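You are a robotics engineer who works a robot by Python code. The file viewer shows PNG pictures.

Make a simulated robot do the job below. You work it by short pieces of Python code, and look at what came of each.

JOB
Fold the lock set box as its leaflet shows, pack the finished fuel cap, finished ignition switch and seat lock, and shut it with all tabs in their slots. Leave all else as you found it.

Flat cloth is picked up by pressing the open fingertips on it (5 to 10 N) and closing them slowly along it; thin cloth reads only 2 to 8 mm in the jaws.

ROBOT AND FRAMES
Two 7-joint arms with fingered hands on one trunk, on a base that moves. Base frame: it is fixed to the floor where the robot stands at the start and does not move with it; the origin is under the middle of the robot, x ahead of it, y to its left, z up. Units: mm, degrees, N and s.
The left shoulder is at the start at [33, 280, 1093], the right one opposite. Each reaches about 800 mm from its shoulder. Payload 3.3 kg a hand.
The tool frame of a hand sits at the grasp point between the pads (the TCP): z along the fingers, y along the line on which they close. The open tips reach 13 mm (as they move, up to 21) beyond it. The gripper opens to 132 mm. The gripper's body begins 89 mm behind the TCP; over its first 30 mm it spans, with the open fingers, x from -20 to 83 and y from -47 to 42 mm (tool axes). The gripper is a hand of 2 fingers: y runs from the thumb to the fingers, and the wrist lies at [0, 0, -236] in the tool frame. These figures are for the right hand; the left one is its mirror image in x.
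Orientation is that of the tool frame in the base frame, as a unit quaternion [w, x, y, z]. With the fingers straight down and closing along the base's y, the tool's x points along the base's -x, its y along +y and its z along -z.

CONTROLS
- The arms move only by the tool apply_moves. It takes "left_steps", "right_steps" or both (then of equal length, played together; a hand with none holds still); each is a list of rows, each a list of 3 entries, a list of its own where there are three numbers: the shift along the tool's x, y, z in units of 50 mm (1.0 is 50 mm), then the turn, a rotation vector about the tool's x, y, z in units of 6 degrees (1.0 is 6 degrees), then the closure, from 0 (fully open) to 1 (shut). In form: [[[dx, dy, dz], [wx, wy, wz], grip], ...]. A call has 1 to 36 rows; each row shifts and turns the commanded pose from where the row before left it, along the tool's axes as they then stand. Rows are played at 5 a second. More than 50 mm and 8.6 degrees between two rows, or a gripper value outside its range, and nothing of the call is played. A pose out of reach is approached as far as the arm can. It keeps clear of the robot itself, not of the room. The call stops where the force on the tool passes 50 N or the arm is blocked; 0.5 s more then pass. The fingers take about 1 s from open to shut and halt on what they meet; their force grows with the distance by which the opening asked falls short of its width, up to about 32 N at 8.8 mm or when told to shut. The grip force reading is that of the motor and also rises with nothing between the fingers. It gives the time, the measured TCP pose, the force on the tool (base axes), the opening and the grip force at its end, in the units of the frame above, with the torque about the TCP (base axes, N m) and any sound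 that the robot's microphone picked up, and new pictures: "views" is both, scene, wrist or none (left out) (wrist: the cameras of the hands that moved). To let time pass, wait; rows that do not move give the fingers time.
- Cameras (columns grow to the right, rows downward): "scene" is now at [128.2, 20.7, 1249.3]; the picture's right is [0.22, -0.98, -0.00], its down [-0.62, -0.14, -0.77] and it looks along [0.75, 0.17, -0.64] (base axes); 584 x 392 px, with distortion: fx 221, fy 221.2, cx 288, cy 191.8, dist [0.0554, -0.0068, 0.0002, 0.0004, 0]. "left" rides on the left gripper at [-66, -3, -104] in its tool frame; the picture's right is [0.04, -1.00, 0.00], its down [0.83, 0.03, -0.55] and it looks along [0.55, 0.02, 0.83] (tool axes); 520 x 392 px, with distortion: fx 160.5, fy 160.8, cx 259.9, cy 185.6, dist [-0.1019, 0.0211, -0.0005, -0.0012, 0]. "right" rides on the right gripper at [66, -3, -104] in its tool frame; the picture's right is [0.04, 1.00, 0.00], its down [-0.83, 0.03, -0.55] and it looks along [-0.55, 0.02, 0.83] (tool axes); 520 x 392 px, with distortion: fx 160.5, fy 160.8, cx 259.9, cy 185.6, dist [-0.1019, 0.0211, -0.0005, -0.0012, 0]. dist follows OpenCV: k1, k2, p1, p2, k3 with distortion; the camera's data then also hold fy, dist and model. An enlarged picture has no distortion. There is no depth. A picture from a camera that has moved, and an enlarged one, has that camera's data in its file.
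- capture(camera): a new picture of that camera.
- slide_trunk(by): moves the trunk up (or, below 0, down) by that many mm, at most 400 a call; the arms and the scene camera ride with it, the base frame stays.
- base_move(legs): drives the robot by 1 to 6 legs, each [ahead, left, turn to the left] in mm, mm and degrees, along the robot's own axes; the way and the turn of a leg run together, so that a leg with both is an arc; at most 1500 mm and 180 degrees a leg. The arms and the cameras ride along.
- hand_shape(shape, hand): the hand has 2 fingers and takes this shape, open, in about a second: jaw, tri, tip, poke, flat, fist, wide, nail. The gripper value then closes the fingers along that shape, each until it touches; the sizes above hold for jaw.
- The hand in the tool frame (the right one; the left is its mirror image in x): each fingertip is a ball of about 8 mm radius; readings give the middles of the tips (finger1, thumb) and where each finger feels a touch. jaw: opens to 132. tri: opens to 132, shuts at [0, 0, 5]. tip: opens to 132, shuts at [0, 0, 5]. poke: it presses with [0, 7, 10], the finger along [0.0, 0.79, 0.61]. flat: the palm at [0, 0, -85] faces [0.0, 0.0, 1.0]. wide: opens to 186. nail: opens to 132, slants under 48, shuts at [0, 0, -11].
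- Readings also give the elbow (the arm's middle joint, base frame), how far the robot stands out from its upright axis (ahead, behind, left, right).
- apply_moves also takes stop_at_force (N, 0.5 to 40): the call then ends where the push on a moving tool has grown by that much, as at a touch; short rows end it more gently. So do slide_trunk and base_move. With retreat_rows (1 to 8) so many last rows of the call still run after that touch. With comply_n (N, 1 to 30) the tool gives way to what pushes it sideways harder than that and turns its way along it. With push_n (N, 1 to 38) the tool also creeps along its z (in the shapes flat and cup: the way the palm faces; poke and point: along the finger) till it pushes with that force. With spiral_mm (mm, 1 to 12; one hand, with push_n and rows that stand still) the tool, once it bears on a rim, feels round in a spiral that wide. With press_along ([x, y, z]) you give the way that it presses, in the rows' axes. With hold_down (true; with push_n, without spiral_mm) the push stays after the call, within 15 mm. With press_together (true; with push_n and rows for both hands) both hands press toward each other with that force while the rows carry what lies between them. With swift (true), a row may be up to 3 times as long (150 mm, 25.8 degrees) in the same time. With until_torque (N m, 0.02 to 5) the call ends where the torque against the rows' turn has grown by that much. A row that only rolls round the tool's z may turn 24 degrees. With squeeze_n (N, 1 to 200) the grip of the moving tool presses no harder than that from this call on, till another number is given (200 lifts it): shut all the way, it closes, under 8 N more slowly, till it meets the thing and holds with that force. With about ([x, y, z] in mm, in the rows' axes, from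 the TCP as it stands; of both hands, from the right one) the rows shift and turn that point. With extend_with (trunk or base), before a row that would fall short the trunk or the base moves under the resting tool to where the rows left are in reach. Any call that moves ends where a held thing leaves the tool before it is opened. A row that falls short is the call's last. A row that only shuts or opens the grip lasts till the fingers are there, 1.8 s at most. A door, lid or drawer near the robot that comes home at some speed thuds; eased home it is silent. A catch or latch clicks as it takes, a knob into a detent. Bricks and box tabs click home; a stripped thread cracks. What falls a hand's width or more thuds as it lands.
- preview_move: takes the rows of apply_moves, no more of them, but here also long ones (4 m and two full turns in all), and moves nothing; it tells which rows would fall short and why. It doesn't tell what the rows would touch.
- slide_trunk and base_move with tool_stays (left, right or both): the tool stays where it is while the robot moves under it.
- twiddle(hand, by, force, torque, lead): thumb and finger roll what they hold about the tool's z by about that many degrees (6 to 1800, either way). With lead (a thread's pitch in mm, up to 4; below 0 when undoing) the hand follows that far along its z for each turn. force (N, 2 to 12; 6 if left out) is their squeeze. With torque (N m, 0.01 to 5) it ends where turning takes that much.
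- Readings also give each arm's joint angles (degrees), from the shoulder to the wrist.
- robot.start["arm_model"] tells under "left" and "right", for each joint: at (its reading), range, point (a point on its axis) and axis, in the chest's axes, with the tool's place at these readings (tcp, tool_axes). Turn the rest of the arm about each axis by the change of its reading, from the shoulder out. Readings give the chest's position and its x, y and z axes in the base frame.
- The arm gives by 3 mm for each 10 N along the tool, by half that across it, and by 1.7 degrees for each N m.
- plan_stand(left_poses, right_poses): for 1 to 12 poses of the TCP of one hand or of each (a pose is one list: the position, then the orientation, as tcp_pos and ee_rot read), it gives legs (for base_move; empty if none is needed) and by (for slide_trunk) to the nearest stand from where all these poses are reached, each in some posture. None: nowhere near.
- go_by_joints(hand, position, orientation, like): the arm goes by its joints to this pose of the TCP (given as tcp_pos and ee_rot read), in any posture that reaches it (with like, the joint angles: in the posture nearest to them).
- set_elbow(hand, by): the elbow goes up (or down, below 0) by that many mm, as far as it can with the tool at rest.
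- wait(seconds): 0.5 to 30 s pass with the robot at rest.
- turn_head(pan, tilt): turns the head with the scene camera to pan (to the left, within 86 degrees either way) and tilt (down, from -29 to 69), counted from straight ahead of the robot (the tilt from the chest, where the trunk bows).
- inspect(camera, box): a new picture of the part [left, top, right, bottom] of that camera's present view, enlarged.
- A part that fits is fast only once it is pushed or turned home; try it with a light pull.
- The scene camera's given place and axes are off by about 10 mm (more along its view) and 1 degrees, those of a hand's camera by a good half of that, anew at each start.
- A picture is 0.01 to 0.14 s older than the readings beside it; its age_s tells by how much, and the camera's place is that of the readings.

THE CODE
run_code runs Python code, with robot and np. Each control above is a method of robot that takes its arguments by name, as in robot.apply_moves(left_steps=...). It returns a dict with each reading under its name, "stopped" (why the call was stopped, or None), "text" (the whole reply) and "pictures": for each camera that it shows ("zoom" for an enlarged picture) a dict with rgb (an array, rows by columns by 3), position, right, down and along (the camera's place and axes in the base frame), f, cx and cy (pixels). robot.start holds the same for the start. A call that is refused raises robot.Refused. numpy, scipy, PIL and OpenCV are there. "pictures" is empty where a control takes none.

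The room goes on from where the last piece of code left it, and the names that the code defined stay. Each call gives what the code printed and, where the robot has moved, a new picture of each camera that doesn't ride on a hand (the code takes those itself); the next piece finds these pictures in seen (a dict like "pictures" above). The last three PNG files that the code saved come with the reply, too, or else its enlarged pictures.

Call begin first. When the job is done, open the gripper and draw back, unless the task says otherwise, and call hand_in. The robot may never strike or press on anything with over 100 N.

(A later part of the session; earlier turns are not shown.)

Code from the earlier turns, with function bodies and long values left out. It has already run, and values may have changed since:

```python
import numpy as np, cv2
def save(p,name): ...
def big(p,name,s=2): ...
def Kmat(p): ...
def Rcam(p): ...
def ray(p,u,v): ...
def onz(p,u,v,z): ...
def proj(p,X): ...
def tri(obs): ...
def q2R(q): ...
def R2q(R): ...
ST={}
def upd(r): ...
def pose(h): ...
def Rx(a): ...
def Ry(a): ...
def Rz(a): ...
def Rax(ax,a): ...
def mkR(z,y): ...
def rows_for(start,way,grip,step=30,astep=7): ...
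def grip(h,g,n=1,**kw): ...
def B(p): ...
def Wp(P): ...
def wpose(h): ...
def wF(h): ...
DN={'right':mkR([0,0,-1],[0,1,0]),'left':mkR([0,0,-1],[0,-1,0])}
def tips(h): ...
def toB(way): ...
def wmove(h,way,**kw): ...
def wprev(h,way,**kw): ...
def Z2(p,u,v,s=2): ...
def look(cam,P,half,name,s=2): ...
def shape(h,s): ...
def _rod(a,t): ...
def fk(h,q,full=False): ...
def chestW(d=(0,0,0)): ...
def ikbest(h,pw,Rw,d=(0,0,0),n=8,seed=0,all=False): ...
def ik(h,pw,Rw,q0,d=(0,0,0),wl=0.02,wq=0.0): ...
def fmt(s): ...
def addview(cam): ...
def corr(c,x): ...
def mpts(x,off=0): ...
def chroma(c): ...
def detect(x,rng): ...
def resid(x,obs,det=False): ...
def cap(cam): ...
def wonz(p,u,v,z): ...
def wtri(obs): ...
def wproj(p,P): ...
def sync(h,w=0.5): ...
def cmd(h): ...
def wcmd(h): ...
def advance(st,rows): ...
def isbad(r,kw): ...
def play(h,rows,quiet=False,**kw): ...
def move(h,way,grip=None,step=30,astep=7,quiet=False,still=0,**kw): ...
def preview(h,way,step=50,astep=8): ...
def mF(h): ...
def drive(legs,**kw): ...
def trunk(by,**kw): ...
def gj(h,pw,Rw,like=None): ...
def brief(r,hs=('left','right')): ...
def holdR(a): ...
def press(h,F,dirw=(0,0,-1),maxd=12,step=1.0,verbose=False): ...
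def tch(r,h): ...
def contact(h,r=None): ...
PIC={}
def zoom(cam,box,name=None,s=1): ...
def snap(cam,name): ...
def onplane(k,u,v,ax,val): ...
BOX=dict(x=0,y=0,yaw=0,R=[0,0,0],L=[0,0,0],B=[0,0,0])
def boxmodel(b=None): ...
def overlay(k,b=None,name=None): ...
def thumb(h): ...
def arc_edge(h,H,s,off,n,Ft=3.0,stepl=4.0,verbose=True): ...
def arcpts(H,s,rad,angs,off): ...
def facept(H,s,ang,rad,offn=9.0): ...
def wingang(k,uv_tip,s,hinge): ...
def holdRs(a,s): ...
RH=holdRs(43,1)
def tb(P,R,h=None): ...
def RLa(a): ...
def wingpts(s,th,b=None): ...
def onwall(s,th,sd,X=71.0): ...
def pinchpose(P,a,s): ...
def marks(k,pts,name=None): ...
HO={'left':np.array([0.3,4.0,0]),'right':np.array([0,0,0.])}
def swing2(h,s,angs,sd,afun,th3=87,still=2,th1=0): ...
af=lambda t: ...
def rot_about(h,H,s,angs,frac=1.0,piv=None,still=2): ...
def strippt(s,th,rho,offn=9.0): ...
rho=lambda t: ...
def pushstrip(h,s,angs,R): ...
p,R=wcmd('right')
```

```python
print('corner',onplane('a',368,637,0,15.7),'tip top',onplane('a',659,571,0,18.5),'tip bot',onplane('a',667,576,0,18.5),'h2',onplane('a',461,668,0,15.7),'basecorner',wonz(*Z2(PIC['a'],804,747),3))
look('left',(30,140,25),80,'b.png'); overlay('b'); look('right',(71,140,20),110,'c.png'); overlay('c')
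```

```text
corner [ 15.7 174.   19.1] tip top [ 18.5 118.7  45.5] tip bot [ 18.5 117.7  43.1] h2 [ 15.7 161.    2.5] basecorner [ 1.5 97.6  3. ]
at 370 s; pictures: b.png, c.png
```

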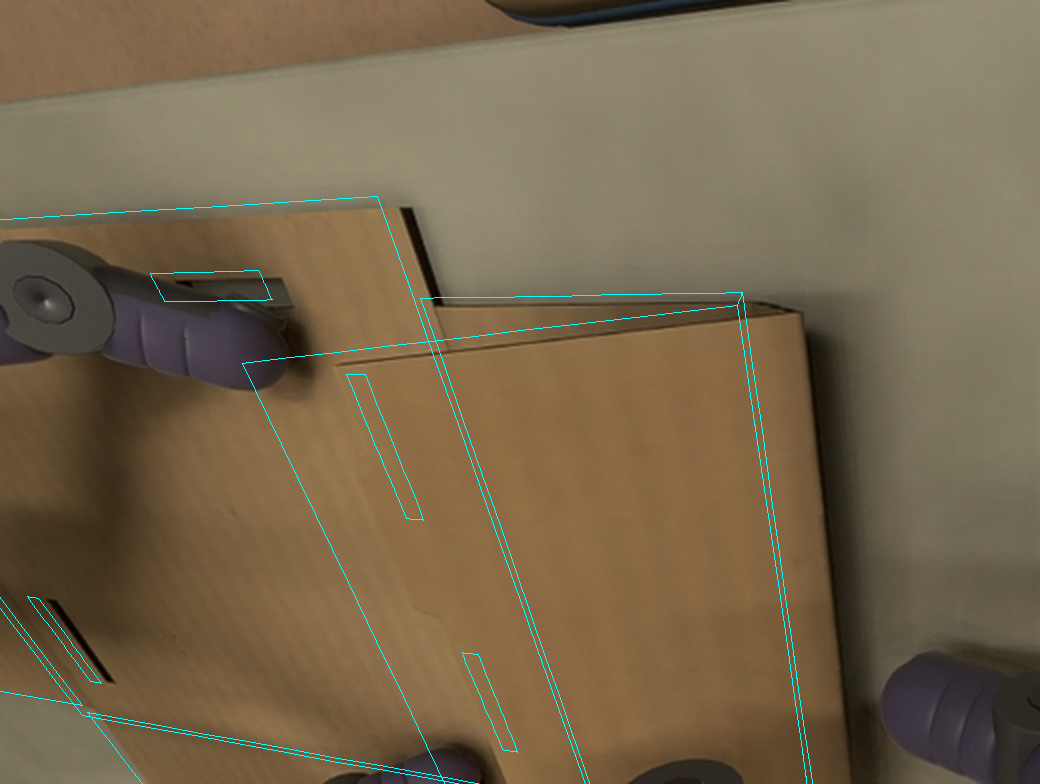

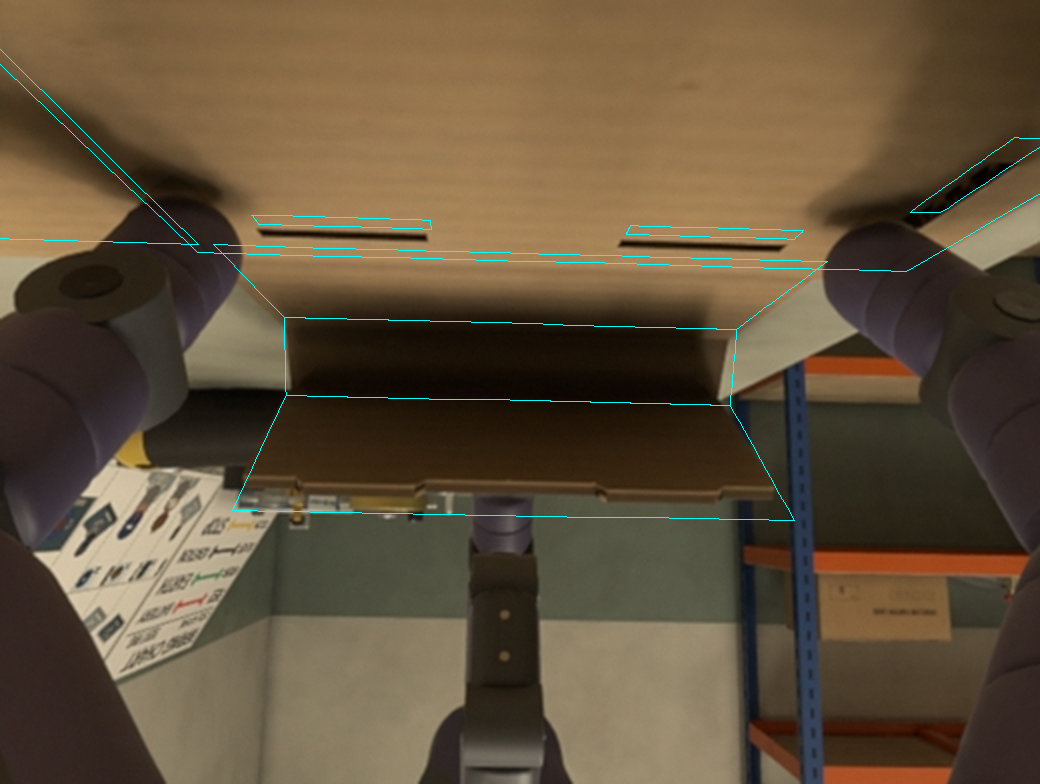

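```python
R17=RLa(17)
def pushpts(h,pts,R):
    r=wmove(h,[tb(np.array(P)+HO[h],R) for P in pts],still=2,quiet=True,step=1.5); o='left' if h=='right' else 'right'
    print(pts[-1],thumb(h),'F',mF(h),'hold',mF(o),tch(r,h)); return r
r=wmove('left',[tb(np.array((72,184,16.5))+HO['left'],R17)],quiet=True,step=8)
for pts in [[(72,180,17),(72,176,18.5)],[(72,171,19.5)],[(72,166,19.5)],[(72,161,19)]]:
    r=pushpts('left',pts,R17)
    if np.linalg.norm(mF('left'))>10: break
look('scene',(60,140,25),110,'a.png'); BOX['L']=[0,108,88]; overlay('a')
```

```text
(72, 176, 18.5) [ 70.9 177.1  20.5] F [-0.2  2.4  2.1] hold [-1.1 -4.4 19.2] left_touch: [-, [-0.5, 6.5, 7.0]]
(72, 171, 19.5) [ 72.9 172.9  21.3] F [0.3 2.5 0.5] hold [-1.4 -5.1 20.4] left_touch: [-, [-0.1, 5.4, 8.1]]
(72, 166, 19.5) [ 71.9 169.4  21.6] F [-0.   4.   1.1] hold [-0.7 -4.4 19.2] left_touch: [-, [-0.8, 6.5, 5.9]]
(72, 161, 19) [ 72.4 168.8  22.3] F [-1.9 10.9  4.9] hold [-1.2 -6.3 20.4] left_touch: [-, [-0.6, 4.0, 8.6]]
at 377 s; pictures: scene, a.png
```

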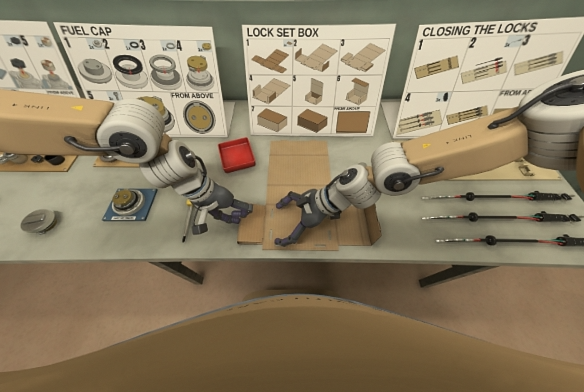

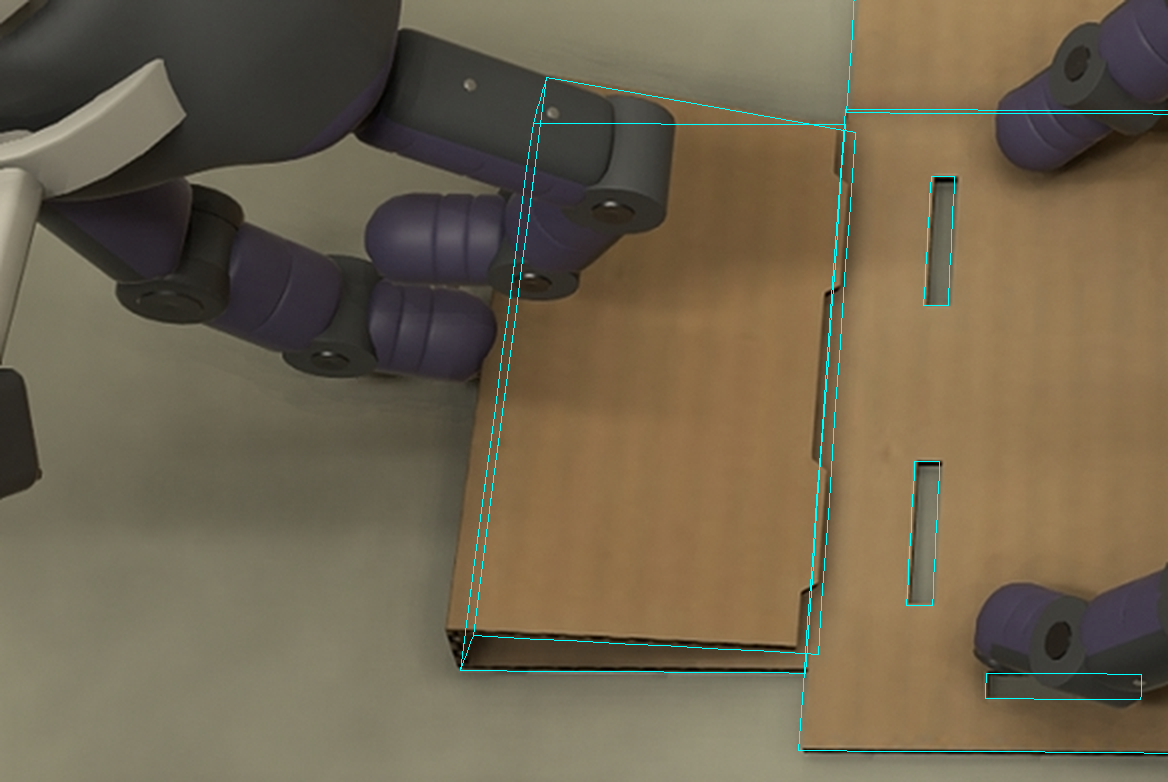

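```python
r=pushpts('left',[(72,163.5,19.3)],R17)
r=upd(robot.wait(seconds=6)); print(mF('left'))
r=wmove('left',[tb((72,180,20),R17),tb((72,200,25),R17),tb((72,215,70),R17)],still=1,step=5)
look('scene',(60,140,25),110,'a.png'); BOX['L']=[0,72,97]; overlay('a')
```

```text
(72, 163.5, 19.3) [ 71.2 168.6  22.1] F [-1.6 10.2  2.5] hold [-1.2 -5.5 19.2] left_touch: [-, [0.3, 6.4, 7.2]]
[-0.5  9.3  2.6]
L t 388.1 W [ 71.7 213.8  77.9] z [0.0, -0.29, -0.96] y [0.0, -0.96, 0.29] F [ 0.7 -0.6 -0.4] w 0.2 gf 0.1 J [93, 43, -109, 118, -58, -1, 72] tips [ 71.4 212.8 112. ] [ 71.3 212.   72.8]
   > right_touch: [[5.4, 53.3, 14.4], [4.9, -54.7, 13.4]]
at 388 s; pictures: scene, a.png
```

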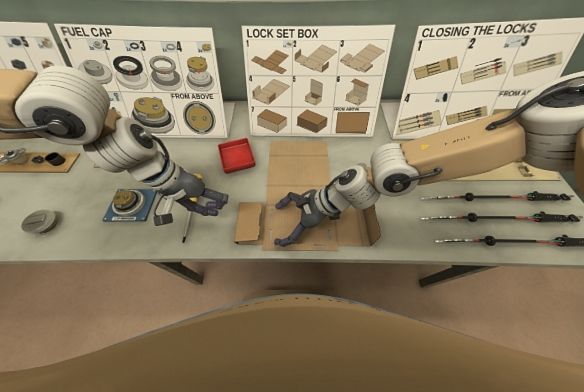

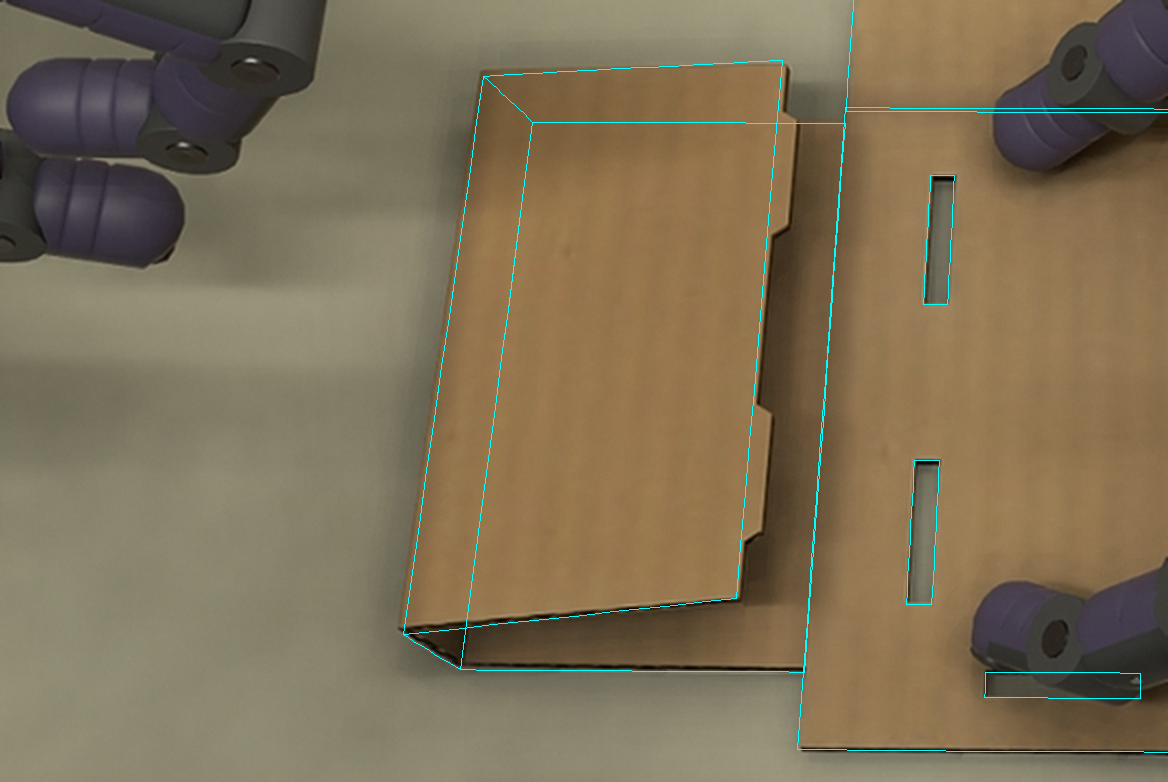

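```python
HO['right']=np.array([0,1.5,0])
p,R=wcmd('right')
r=wmove('right',[(p+[0,-3,12],R),(p+[0,-30,120],R),((71,-230,130),holdRs(42,1))],quiet=True)
r=grip('right',0.0,squeeze_n=200,quiet=True)
r=wmove('left',[((71,180,130),RLa(25))],quiet=True)
r=shape('left','jaw'); r=grip('left',0.5,squeeze_n=200,quiet=True)
RHL=holdRs(43,-1)
r=wmove('left',[((71,60,130),Rz(-45)@Rx(-35)@DN['left']),((71,-80,90),RHL),((71.5,-126,45),RHL),((71.5,-126,19.5),RHL)],still=2,step=25)
r=press('left',19,step=1.5)
look('scene',(60,-150,25),130,'a.png'); overlay('a'); marks('a',tips('left'))
```

```text
L t 402.9 W [  71.3 -128.4   21.7] z [0.0, -0.68, -0.73] y [-1.0, -0.01, -0.0] F [ 0.2  0.  -0.1] w 65.3 gf 0.1 J [76, -4, -116, 80, -20, -4, -12] tips [  32.  -131.4   18.1] [ 112.2 -131.    18.2]
L t 408.5 W [  72.8 -127.6   16.3] z [0.0, -0.69, -0.73] y [-1.0, -0.01, 0.0] F [-0.6  2.7 13.7] w 66.0 gf 0.0 J [75, -4, -116, 78, -19, -3, -13] tips [  31.3 -131.    12.5] [ 114.3 -131.5   12.1]
   > left_touch: [[-5.2, 42.7, 13.4], [-5.4, -45.1, 13.2]]
at 409 s; pictures: scene, a.png
```

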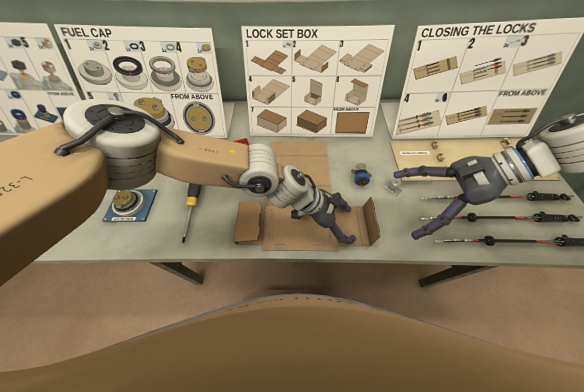

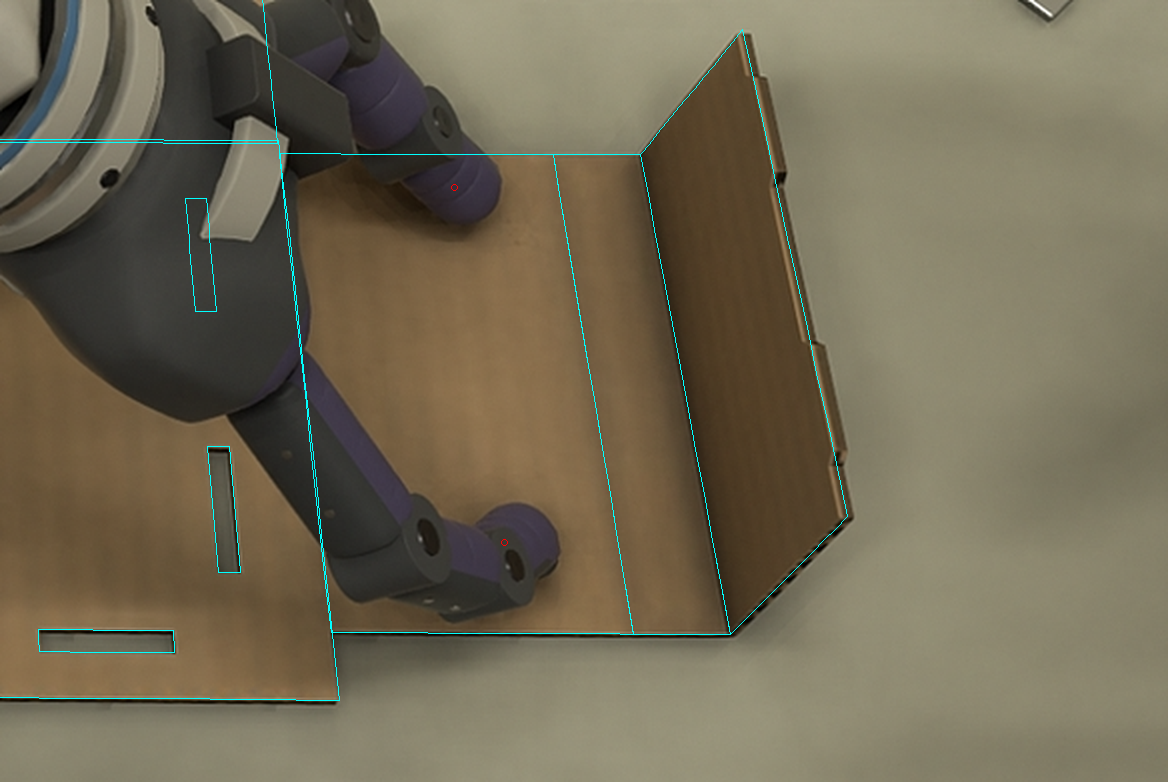

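```python
r=press('left',18,step=1.0,maxd=4)
P=onwall(-1,[0,0,86],22); print(P)
r=wmove('right',[pinchpose(P+[0,-25,25],42,-1),pinchpose(P+HO['right']+[0,2,0],42,-1)],still=2,step=15)
r=grip('right',0.35,n=3,squeeze_n=10)
look('scene',(70,-170,25),150,'a.png'); marks('a',tips('left')+tips('right'))
```

```text
L t 410.6 W [  72.7 -127.6   16.3] z [0.0, -0.69, -0.72] y [-1.0, -0.01, 0.0] F [-1.2  3.6 18.2] w 66.1 gf 0.1 J [75, -4, -116, 78, -19, -2, -13] tips [  31.5 -131.4   13. ] [ 114.2 -131.6   12. ]
   > left_touch: [[-4.8, 42.4, 14.4], [-5.3, -45.2, 13.0]]
[  72.  -179.7   23.4]
R t 413.0 W [  71.1 -180.6   26.5] z [-0.0, 0.67, -0.74] y [-1.0, -0.0, 0.0] F [0.2 0.2 0.1] w 132.3 gf 0.1 J [83, 57, -124, 107, -21, 15, -43] tips [  -3.8 -177.    22.7] [ 145.8 -177.5   23.5]
   > left_touch: [[-4.6, 42.2, 14.6], [-5.6, -46.5, 12.4]]
R t 414.7 W [  70.6 -180.5   27. ] z [-0.0, 0.67, -0.74] y [-1.0, -0.0, 0.0] F [-1.1 -0.1  0.1] w 106.3 gf 10.0 J [83, 57, -124, 107, -21, 15, -43] tips [  10.7 -177.6   22.6] [ 132.1 -176.5   22.5]
   > left_touch: [[-5.7, 41.0, 14.0], [-5.0, -45.6, 13.4]]
   > right_touch: [[-0.1, 55.0, 5.2], [0.3, -56.6, 3.7]]
at 415 s; pictures: scene, a.png
```

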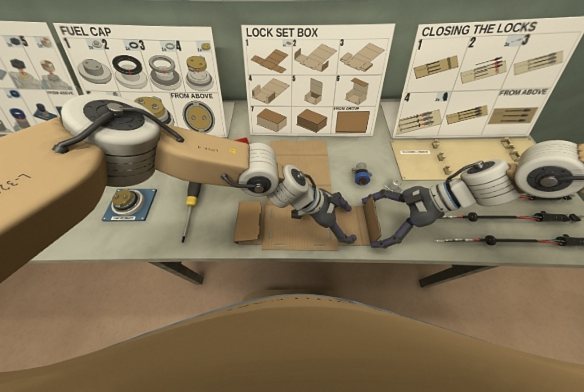

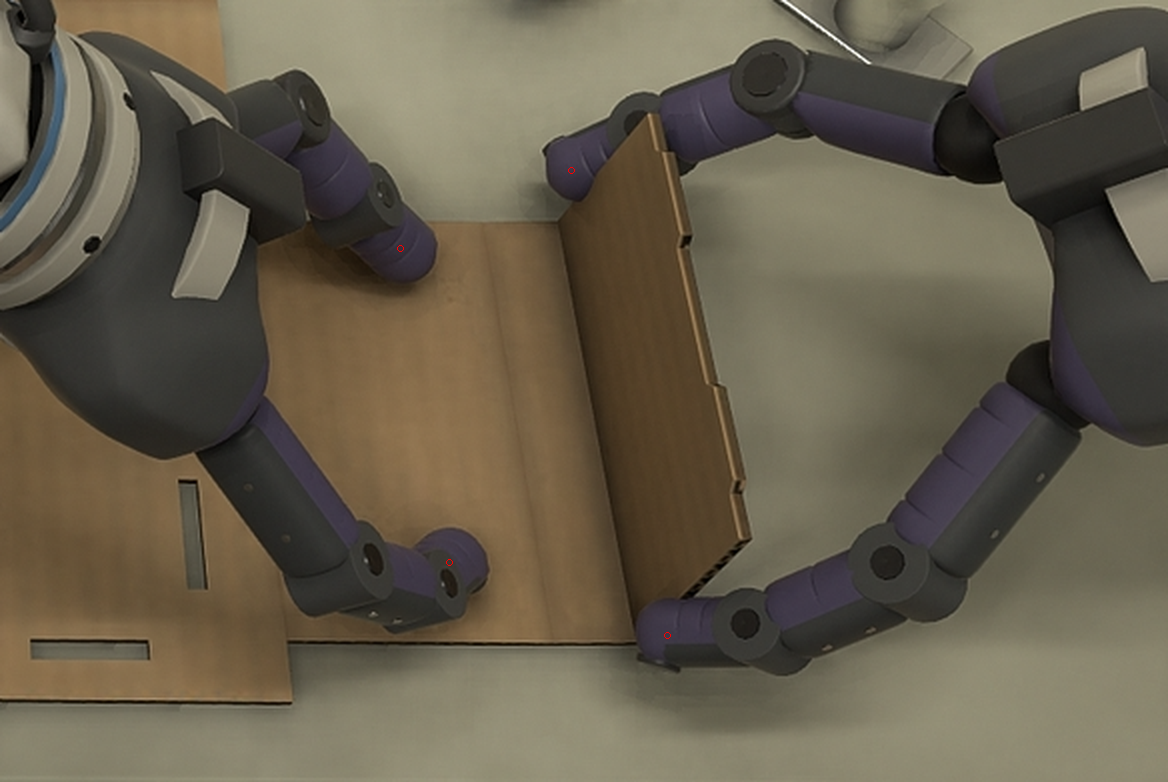

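```python
H2R=np.array([72,-158.2,1.5])
for k in range(5):
    r=rot_about('right',H2R,-1,[2,4,6,8,10,12])
    if np.linalg.norm(mF('right'))<1 or np.linalg.norm(mF('right'))>14: break
r=upd(robot.wait(seconds=3)); print(mF('right'))
look('scene',(60,-160,25),110,'a.png'); BOX['R']=[0,60,68]; overlay('a'); look('left',(71,-170,30),130,'c.png')
```

```text
12 F [-2.3 -0.6 -1.1] hold [-0.6  2.1 17.1] w 106.0 right_touch: [[0.0, 54.4, 6.8], [0.2, -56.1, 4.2]] [90.0, 51.0, -123.0, 113.0, -32.0, 2.0, -33.0]
12 F [-2.5 -1.8 -3.4] hold [-0.3  3.6 18.2] w 106.0 right_touch: [[-0.8, 54.7, 5.6], [-0.3, -56.6, 3.6]] [94.0, 40.0, -122.0, 116.0, -44.0, -5.0, -19.0]
12 F [-2.6 -3.4 -2.9] hold [-0.1  1.9 17.2] w 105.9 right_touch: [[0.1, 55.5, 5.7], [-0.3, -56.0, 3.8]] [97.0, 26.0, -122.0, 114.0, -55.0, -6.0, -5.0]
12 F [-1.1 -3.5 -2.4] hold [ 0.   2.  17.2] w 105.7 right_touch: [[0.3, 53.4, 6.1], [0.0, -56.3, 3.9]] [97.0, 12.0, -122.0, 109.0, -65.0, -3.0, 6.0]
12 F [ 1.1 -1.1 -2.8] hold [ 1.2  1.4 16.7] w 94.4 right_touch: [[4.0, 54.5, -7.7], [-0.5, -54.7, -17.7]] [96.0, -3.0, -123.0, 98.0, -74.0, 4.0, 10.0]
[ 2.1 -1.  -2.9]
at 427 s; pictures: scene, a.png, c.png
```

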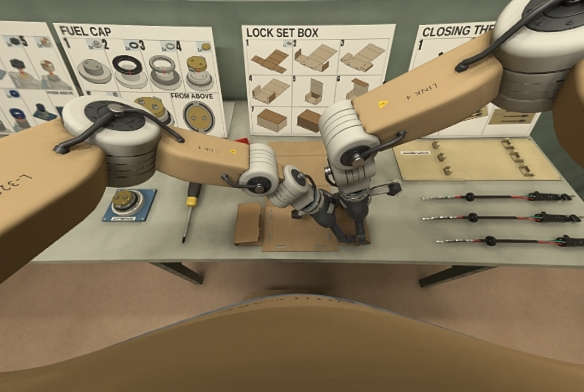

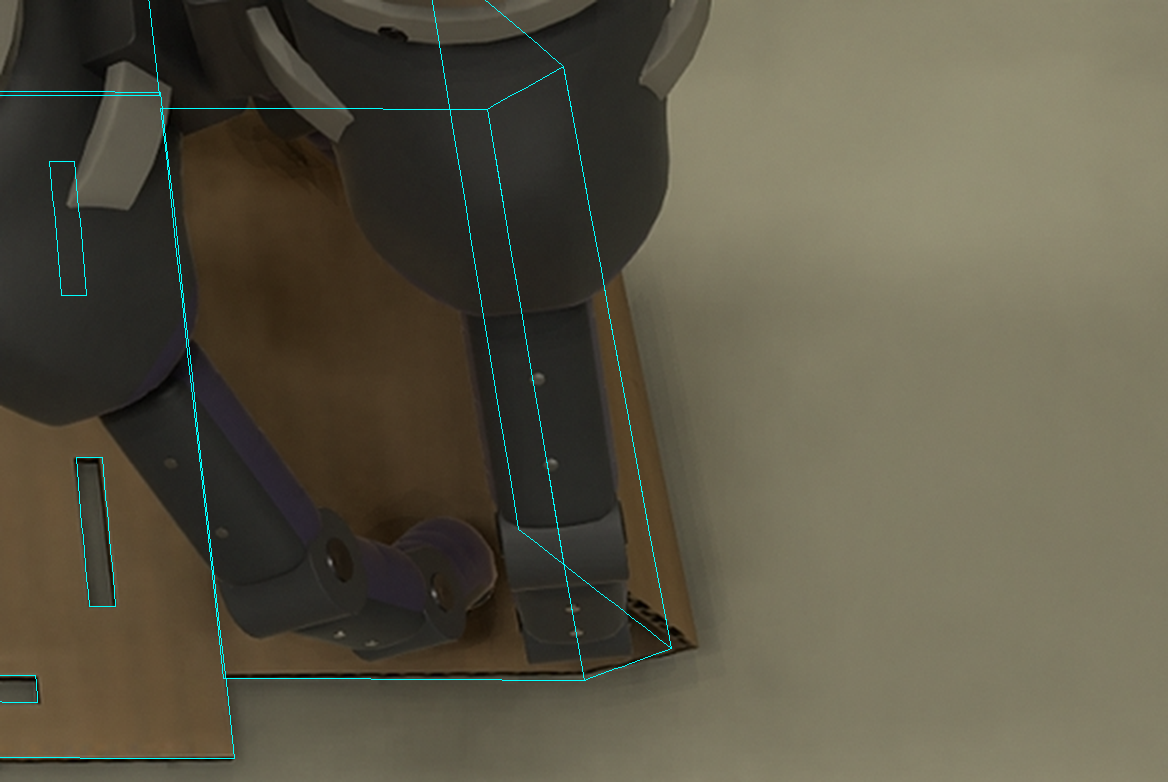

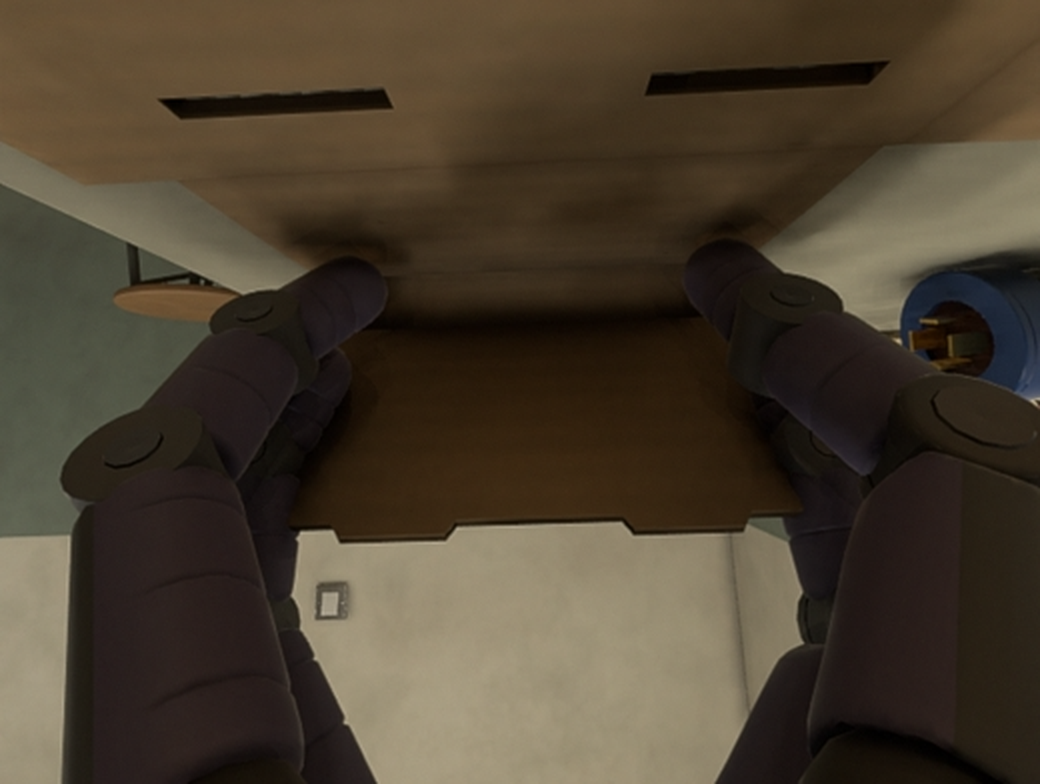

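```python
r=rot_about('right',H2R,-1,[2,4,6,8,10],frac=0.4,piv=(0,0,-12))
r=upd(robot.wait(seconds=5)); print(mF('right'))
r=grip('right',0.0,n=2,quiet=True)
p,R=wcmd('right')
r=wmove('right',[(p+[0,-12,25],holdRs(-10,1)),(p+[0,-60,75],holdRs(25,1))],still=1,step=12)
look('scene',(60,-160,25),110,'a.png'); BOX['R']=[0,36,87]; overlay('a')
```

```text
10 F [ 2.8 -2.1 -1.7] hold [ 1.5  1.8 17.3] w 91.8 right_touch: [[4.5, 54.3, -10.0], [-0.2, -54.0, -17.5]] [95.0, -8.0, -124.0, 92.0, -76.0, 6.0, 10.0]
[ 2.9 -2.1 -1.9]
R t 439.6 W [  72.  -198.7  104.7] z [0.0, 0.43, -0.9] y [-1.0, -0.0, -0.0] F [-0.1 -0.5 -0.3] w 131.2 gf 0.0 J [103, 56, -119, 122, -47, 6, -24] tips [  -2.8 -196.9   99.7] [ 147.6 -196.8  101.8]
   > left_touch: [[-4.6, 41.8, 14.3], [-5.1, -46.1, 13.1]]
at 440 s; pictures: scene, a.png
```

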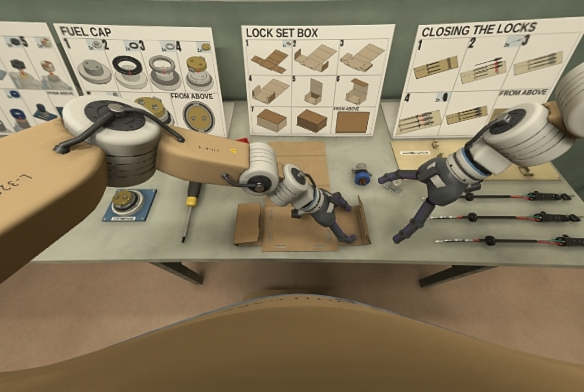

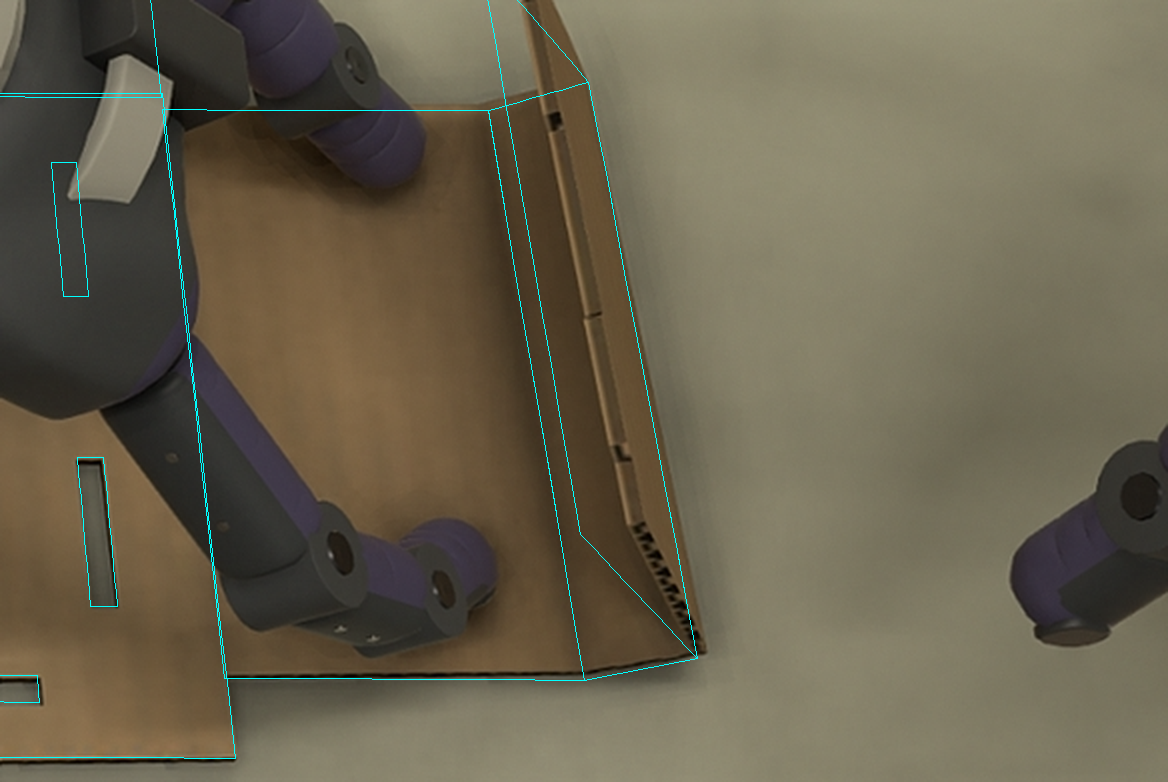

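```python
BOX['R']=[0,37,77]
p,R=wcmd('left')
r=wmove('left',[(p+[0,4,12],R),((71.5,-98,26),R)],quiet=True,step=10)
r=grip('left',0.36,n=2,quiet=True)
r=wmove('left',[((71.5,-98.5,16),RHL)],still=2,quiet=True)
r=press('left',19,step=1.5)
def RRa(a): return Rx(a)@DN['right']
r=wmove('right',[((71,-240,110),Rz(45)@Rx(30)@DN['right']),((71,-240,100),RRa(31))],quiet=True)
r=shape('right','poke'); r=upd(robot.wait(seconds=1)); TB=np.array(ST['right_fingertips'][1]); print(TB)
r=wmove('right',[tb((72,-215,40),RRa(31)),tb((72,-198,10.5),RRa(31))],still=2,step=15)
for a0,a1 in [(35,50),(53,65),(68,80)]:
    r=pushstrip('right',-1,list(range(a0,a1+1,3)),RRa(31 if a1<60 else 27))
    if np.linalg.norm(mF('right'))>10: break
r=upd(robot.wait(seconds=4))
look('scene',(60,-150,25),110,'a.png'); BOX['R']=[0,78,77]; overlay('a')
```

```text
L t 448.8 W [  74.5 -100.2   14.4] z [-0.02, -0.69, -0.72] y [-1.0, 0.0, 0.03] F [ 0.7  4.5 18.8] w 84.8 gf 0.0 J [76, 1, -118, 82, -18, -1, -13] tips [  23.5 -103.4   11.9] [ 125.8 -103.4    9.2]
   > left_touch: [[-5.6, 53.9, 13.7], [-4.9, -51.2, 10.0]]
[ 0.1 -0.8  5.3]
R t 456.9 W [  72.8 -200.7   15.6] z [0.0, 0.52, -0.86] y [0.0, 0.86, 0.52] F [ 0.3  0.1 -0.1] w 0.0 gf 0.1 J [81, 56, -115, 109, -36, 5, 48] tips [  72.2 -208.2   49.5] [  72.7 -198.6   10.7]
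   > left_touch: [[-4.9, 52.7, 13.7], [-4.7, -50.5, 10.1]]
50 [  72.7 -177.9   11.8] F [ 0.  -2.8  0.1] hold [-1.2  4.4 19.5] right_touch: [-, [0.1, 4.7, 7.9]] left_touch: [[-5.1, 53.0, 14.5], [-5.1, -50.8, 10.3]]
65 [  73.3 -174.8   13.2] F [-0.5 -5.2  0.1] hold [-0.6  4.8 18.7] right_touch: [-, [-0.5, 5.5, 7.3]] left_touch: [[-4.9, 53.3, 13.8], [-5.9, -50.8, 10.4]]
80 [  72.  -170.1   15.9] F [ 0.2 -5.7  0.7] hold [-0.4  4.5 18.4] right_touch: [-, [-0.5, 7.7, 5.5]] left_touch: [[-4.3, 53.1, 14.1], [-4.8, -51.8, 10.0]]
at 466 s; pictures: scene, a.png
```

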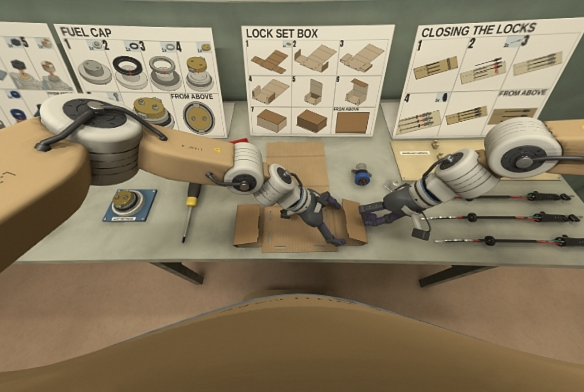

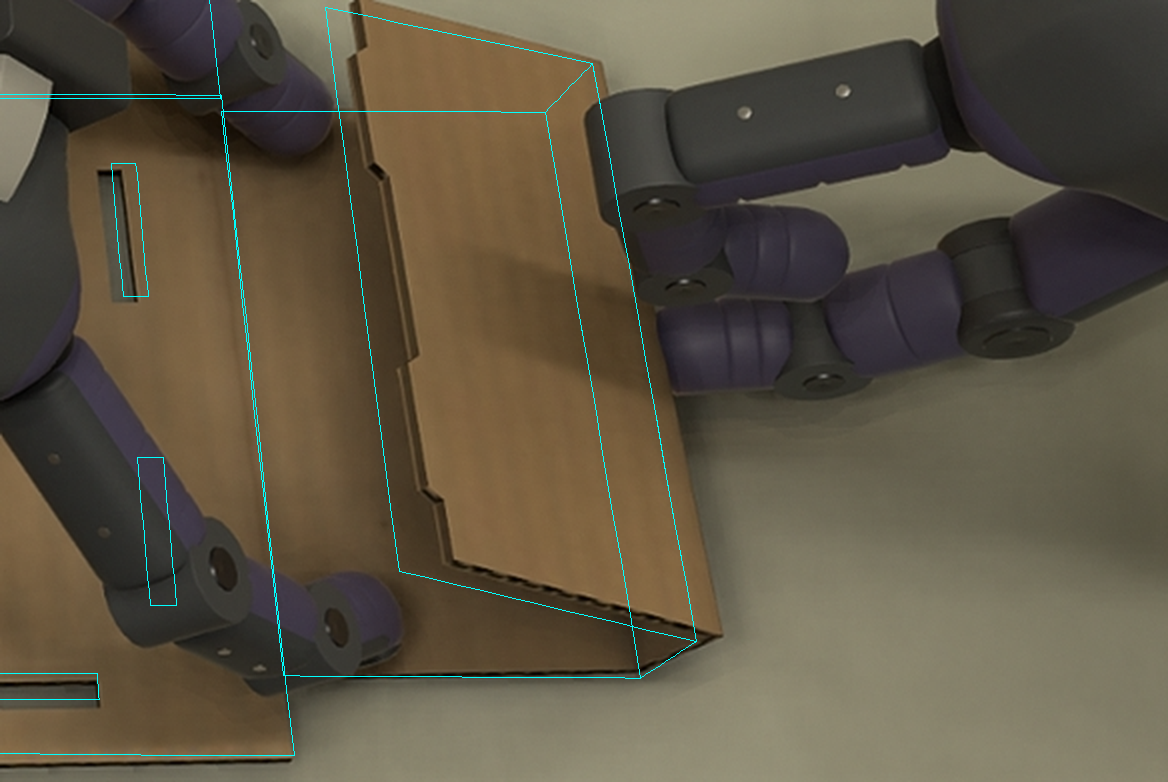

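```python
BOX.update(y=2.0,x=0.0,yaw=0.6)
for a0,a1 in [(83,92),(95,101)]:
    r=pushstrip('right',-1,list(range(a0,a1+1,3)),RRa(24))
    if np.linalg.norm(mF('right'))>8: break
r=upd(robot.wait(seconds=6)); print(mF('right'))
look('scene',(60,-150,25),110,'b.png'); BOX['R']=[0,92,77]; overlay('b')
r=wmove('right',[tb((72,-180,19),RRa(24)),tb((72,-198,22),RRa(20))],still=1,step=5,quiet=True)
p,R=wcmd('left')
r=wmove('left',[(p+[0,3,12],R),((70,-52,28),R),((70,-52,18.5),RHL)],quiet=True,step=10,still=1)
r=press('left',19,step=1.5)
look('scene',(60,-130,25),130,'a.png'); BOX['R']=[0,68,77]; overlay('a')
```

```text
92 [  72.  -166.4   17.7] F [ 1.  -4.1 -0.8] hold [-0.3  4.3 18.6] right_touch: [-, [-1.3, 6.6, 6.6]] left_touch: [[-4.8, 53.4, 14.8], [-4.9, -51.5, 10.7]]
101 [  72.  -165.    19.3] F [ 1.1 -4.3 -0.9] hold [-0.3  4.1 18.1] right_touch: [-, [0.1, 6.3, 7.0]] left_touch: [[-5.5, 52.7, 14.7], [-4.9, -50.1, 10.7]]
[ 0.7 -3.2 -1. ]
L t 485.0 W [ 70.3 -54.5  16. ] z [0.0, -0.69, -0.72] y [-1.0, -0.01, 0.0] F [-1.9  4.7 17.7] w 85.0 gf 0.0 J [78, 9, -120, 91, -15, -4, -16] tips [ 18.7 -58.2  11.9] [121.  -57.5  12.5]
   > left_touch: [[-4.1, 52.8, 13.3], [-5.3, -55.5, 13.3]]
at 485 s; pictures: scene, b.png, a.png
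```

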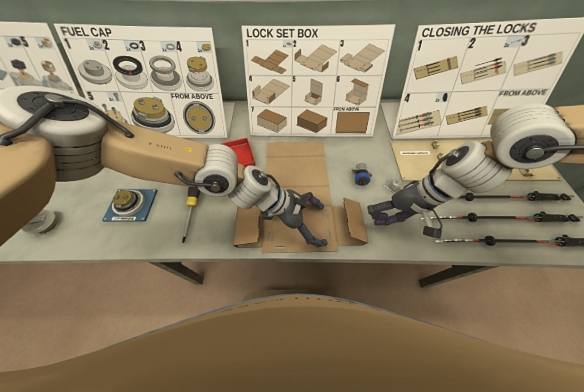

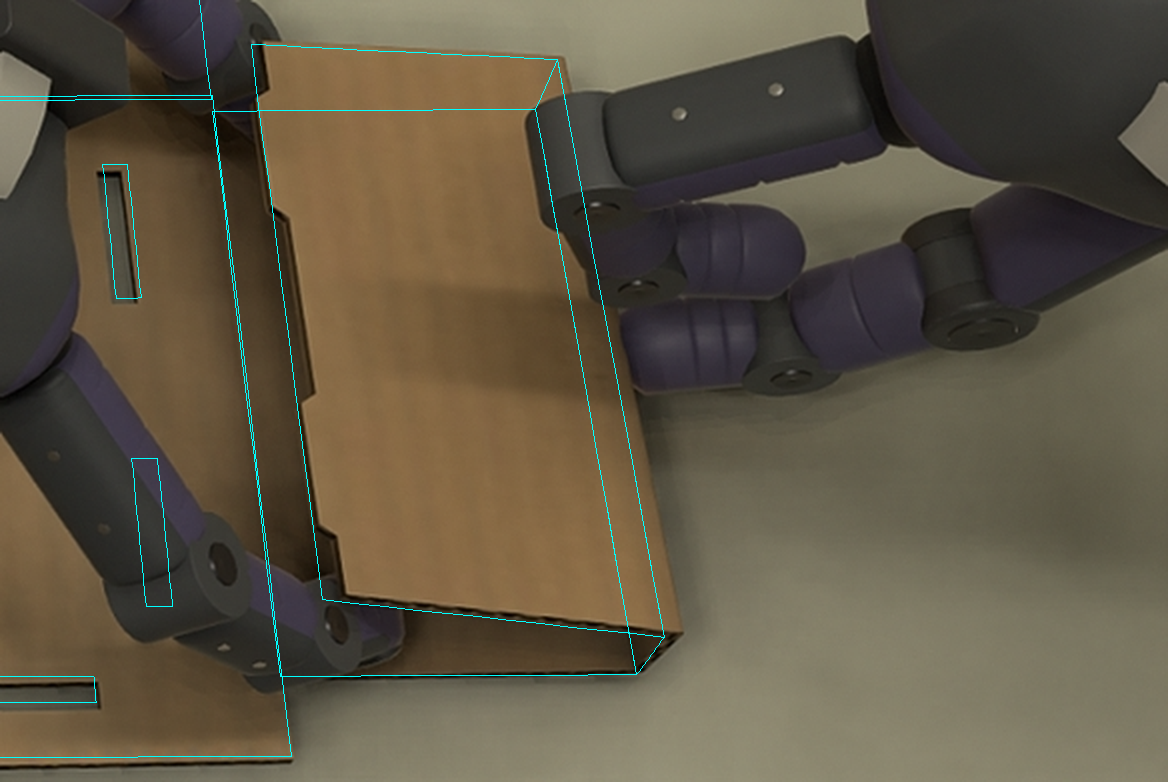

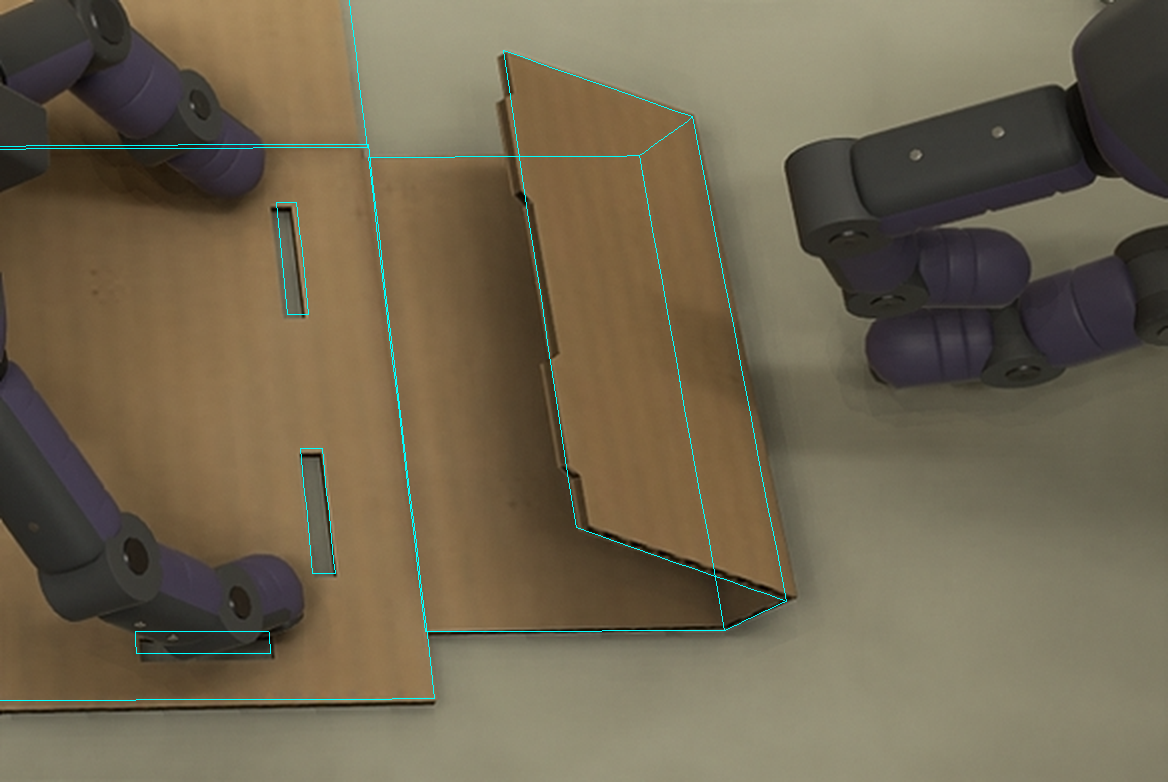

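```python
BOX.update(y=1.6,x=-1.0,yaw=1.2)
R17=RRa(17)
r=wmove('right',[tb(np.array((72,-180,17))+HO['right'],R17)],quiet=True,step=8)
for pts in [[(72,-174,18),(72,-170,19)],[(72,-165,20)],[(72,-161,20)],[(72,-158,19.5)]]:
    r=pushpts('right',pts,R17)
    if np.linalg.norm(mF('right'))>8: break
r=upd(robot.wait(seconds=6)); print(mF('right'))
look('scene',(60,-140,25),110,'b.png'); BOX['R']=[0,105,78]; overlay('b')
r=wmove('right',[tb((72,-178,20),R17),tb((72,-195,25),R17),tb((72,-200,60),R17)],still=1,step=5,quiet=True)
look('scene',(60,-140,25),110,'a.png'); BOX['R']=[0,81,78]; overlay('a')
```

```text
(72, -170, 19) [  71.7 -168.7   18.6] F [ 0.7 -1.5  0.6] hold [-1.6  4.3 17.4] right_touch: [-, [0.1, 6.0, 6.7]]
(72, -165, 20) [  72.4 -164.2   20.1] F [ 0.3 -2.7  0.8] hold [-1.8  4.9 18.3] right_touch: [-, [0.0, 6.2, 7.7]]
(72, -161, 20) [  73.3 -160.1   20.7] F [ 0.1 -3.5  0.8] hold [-1.6  4.7 17.5] right_touch: [-, [0.0, 5.7, 8.2]]
(72, -158, 19.5) [  72.7 -158.9   19.1] F [-0.1 -4.6  1.3] hold [-2.1  4.9 17.2] right_touch: [-, [1.8, 4.3, 10.5]]
[ 0.  -4.4  0.8]
at 502 s; pictures: scene, b.png, a.png
```

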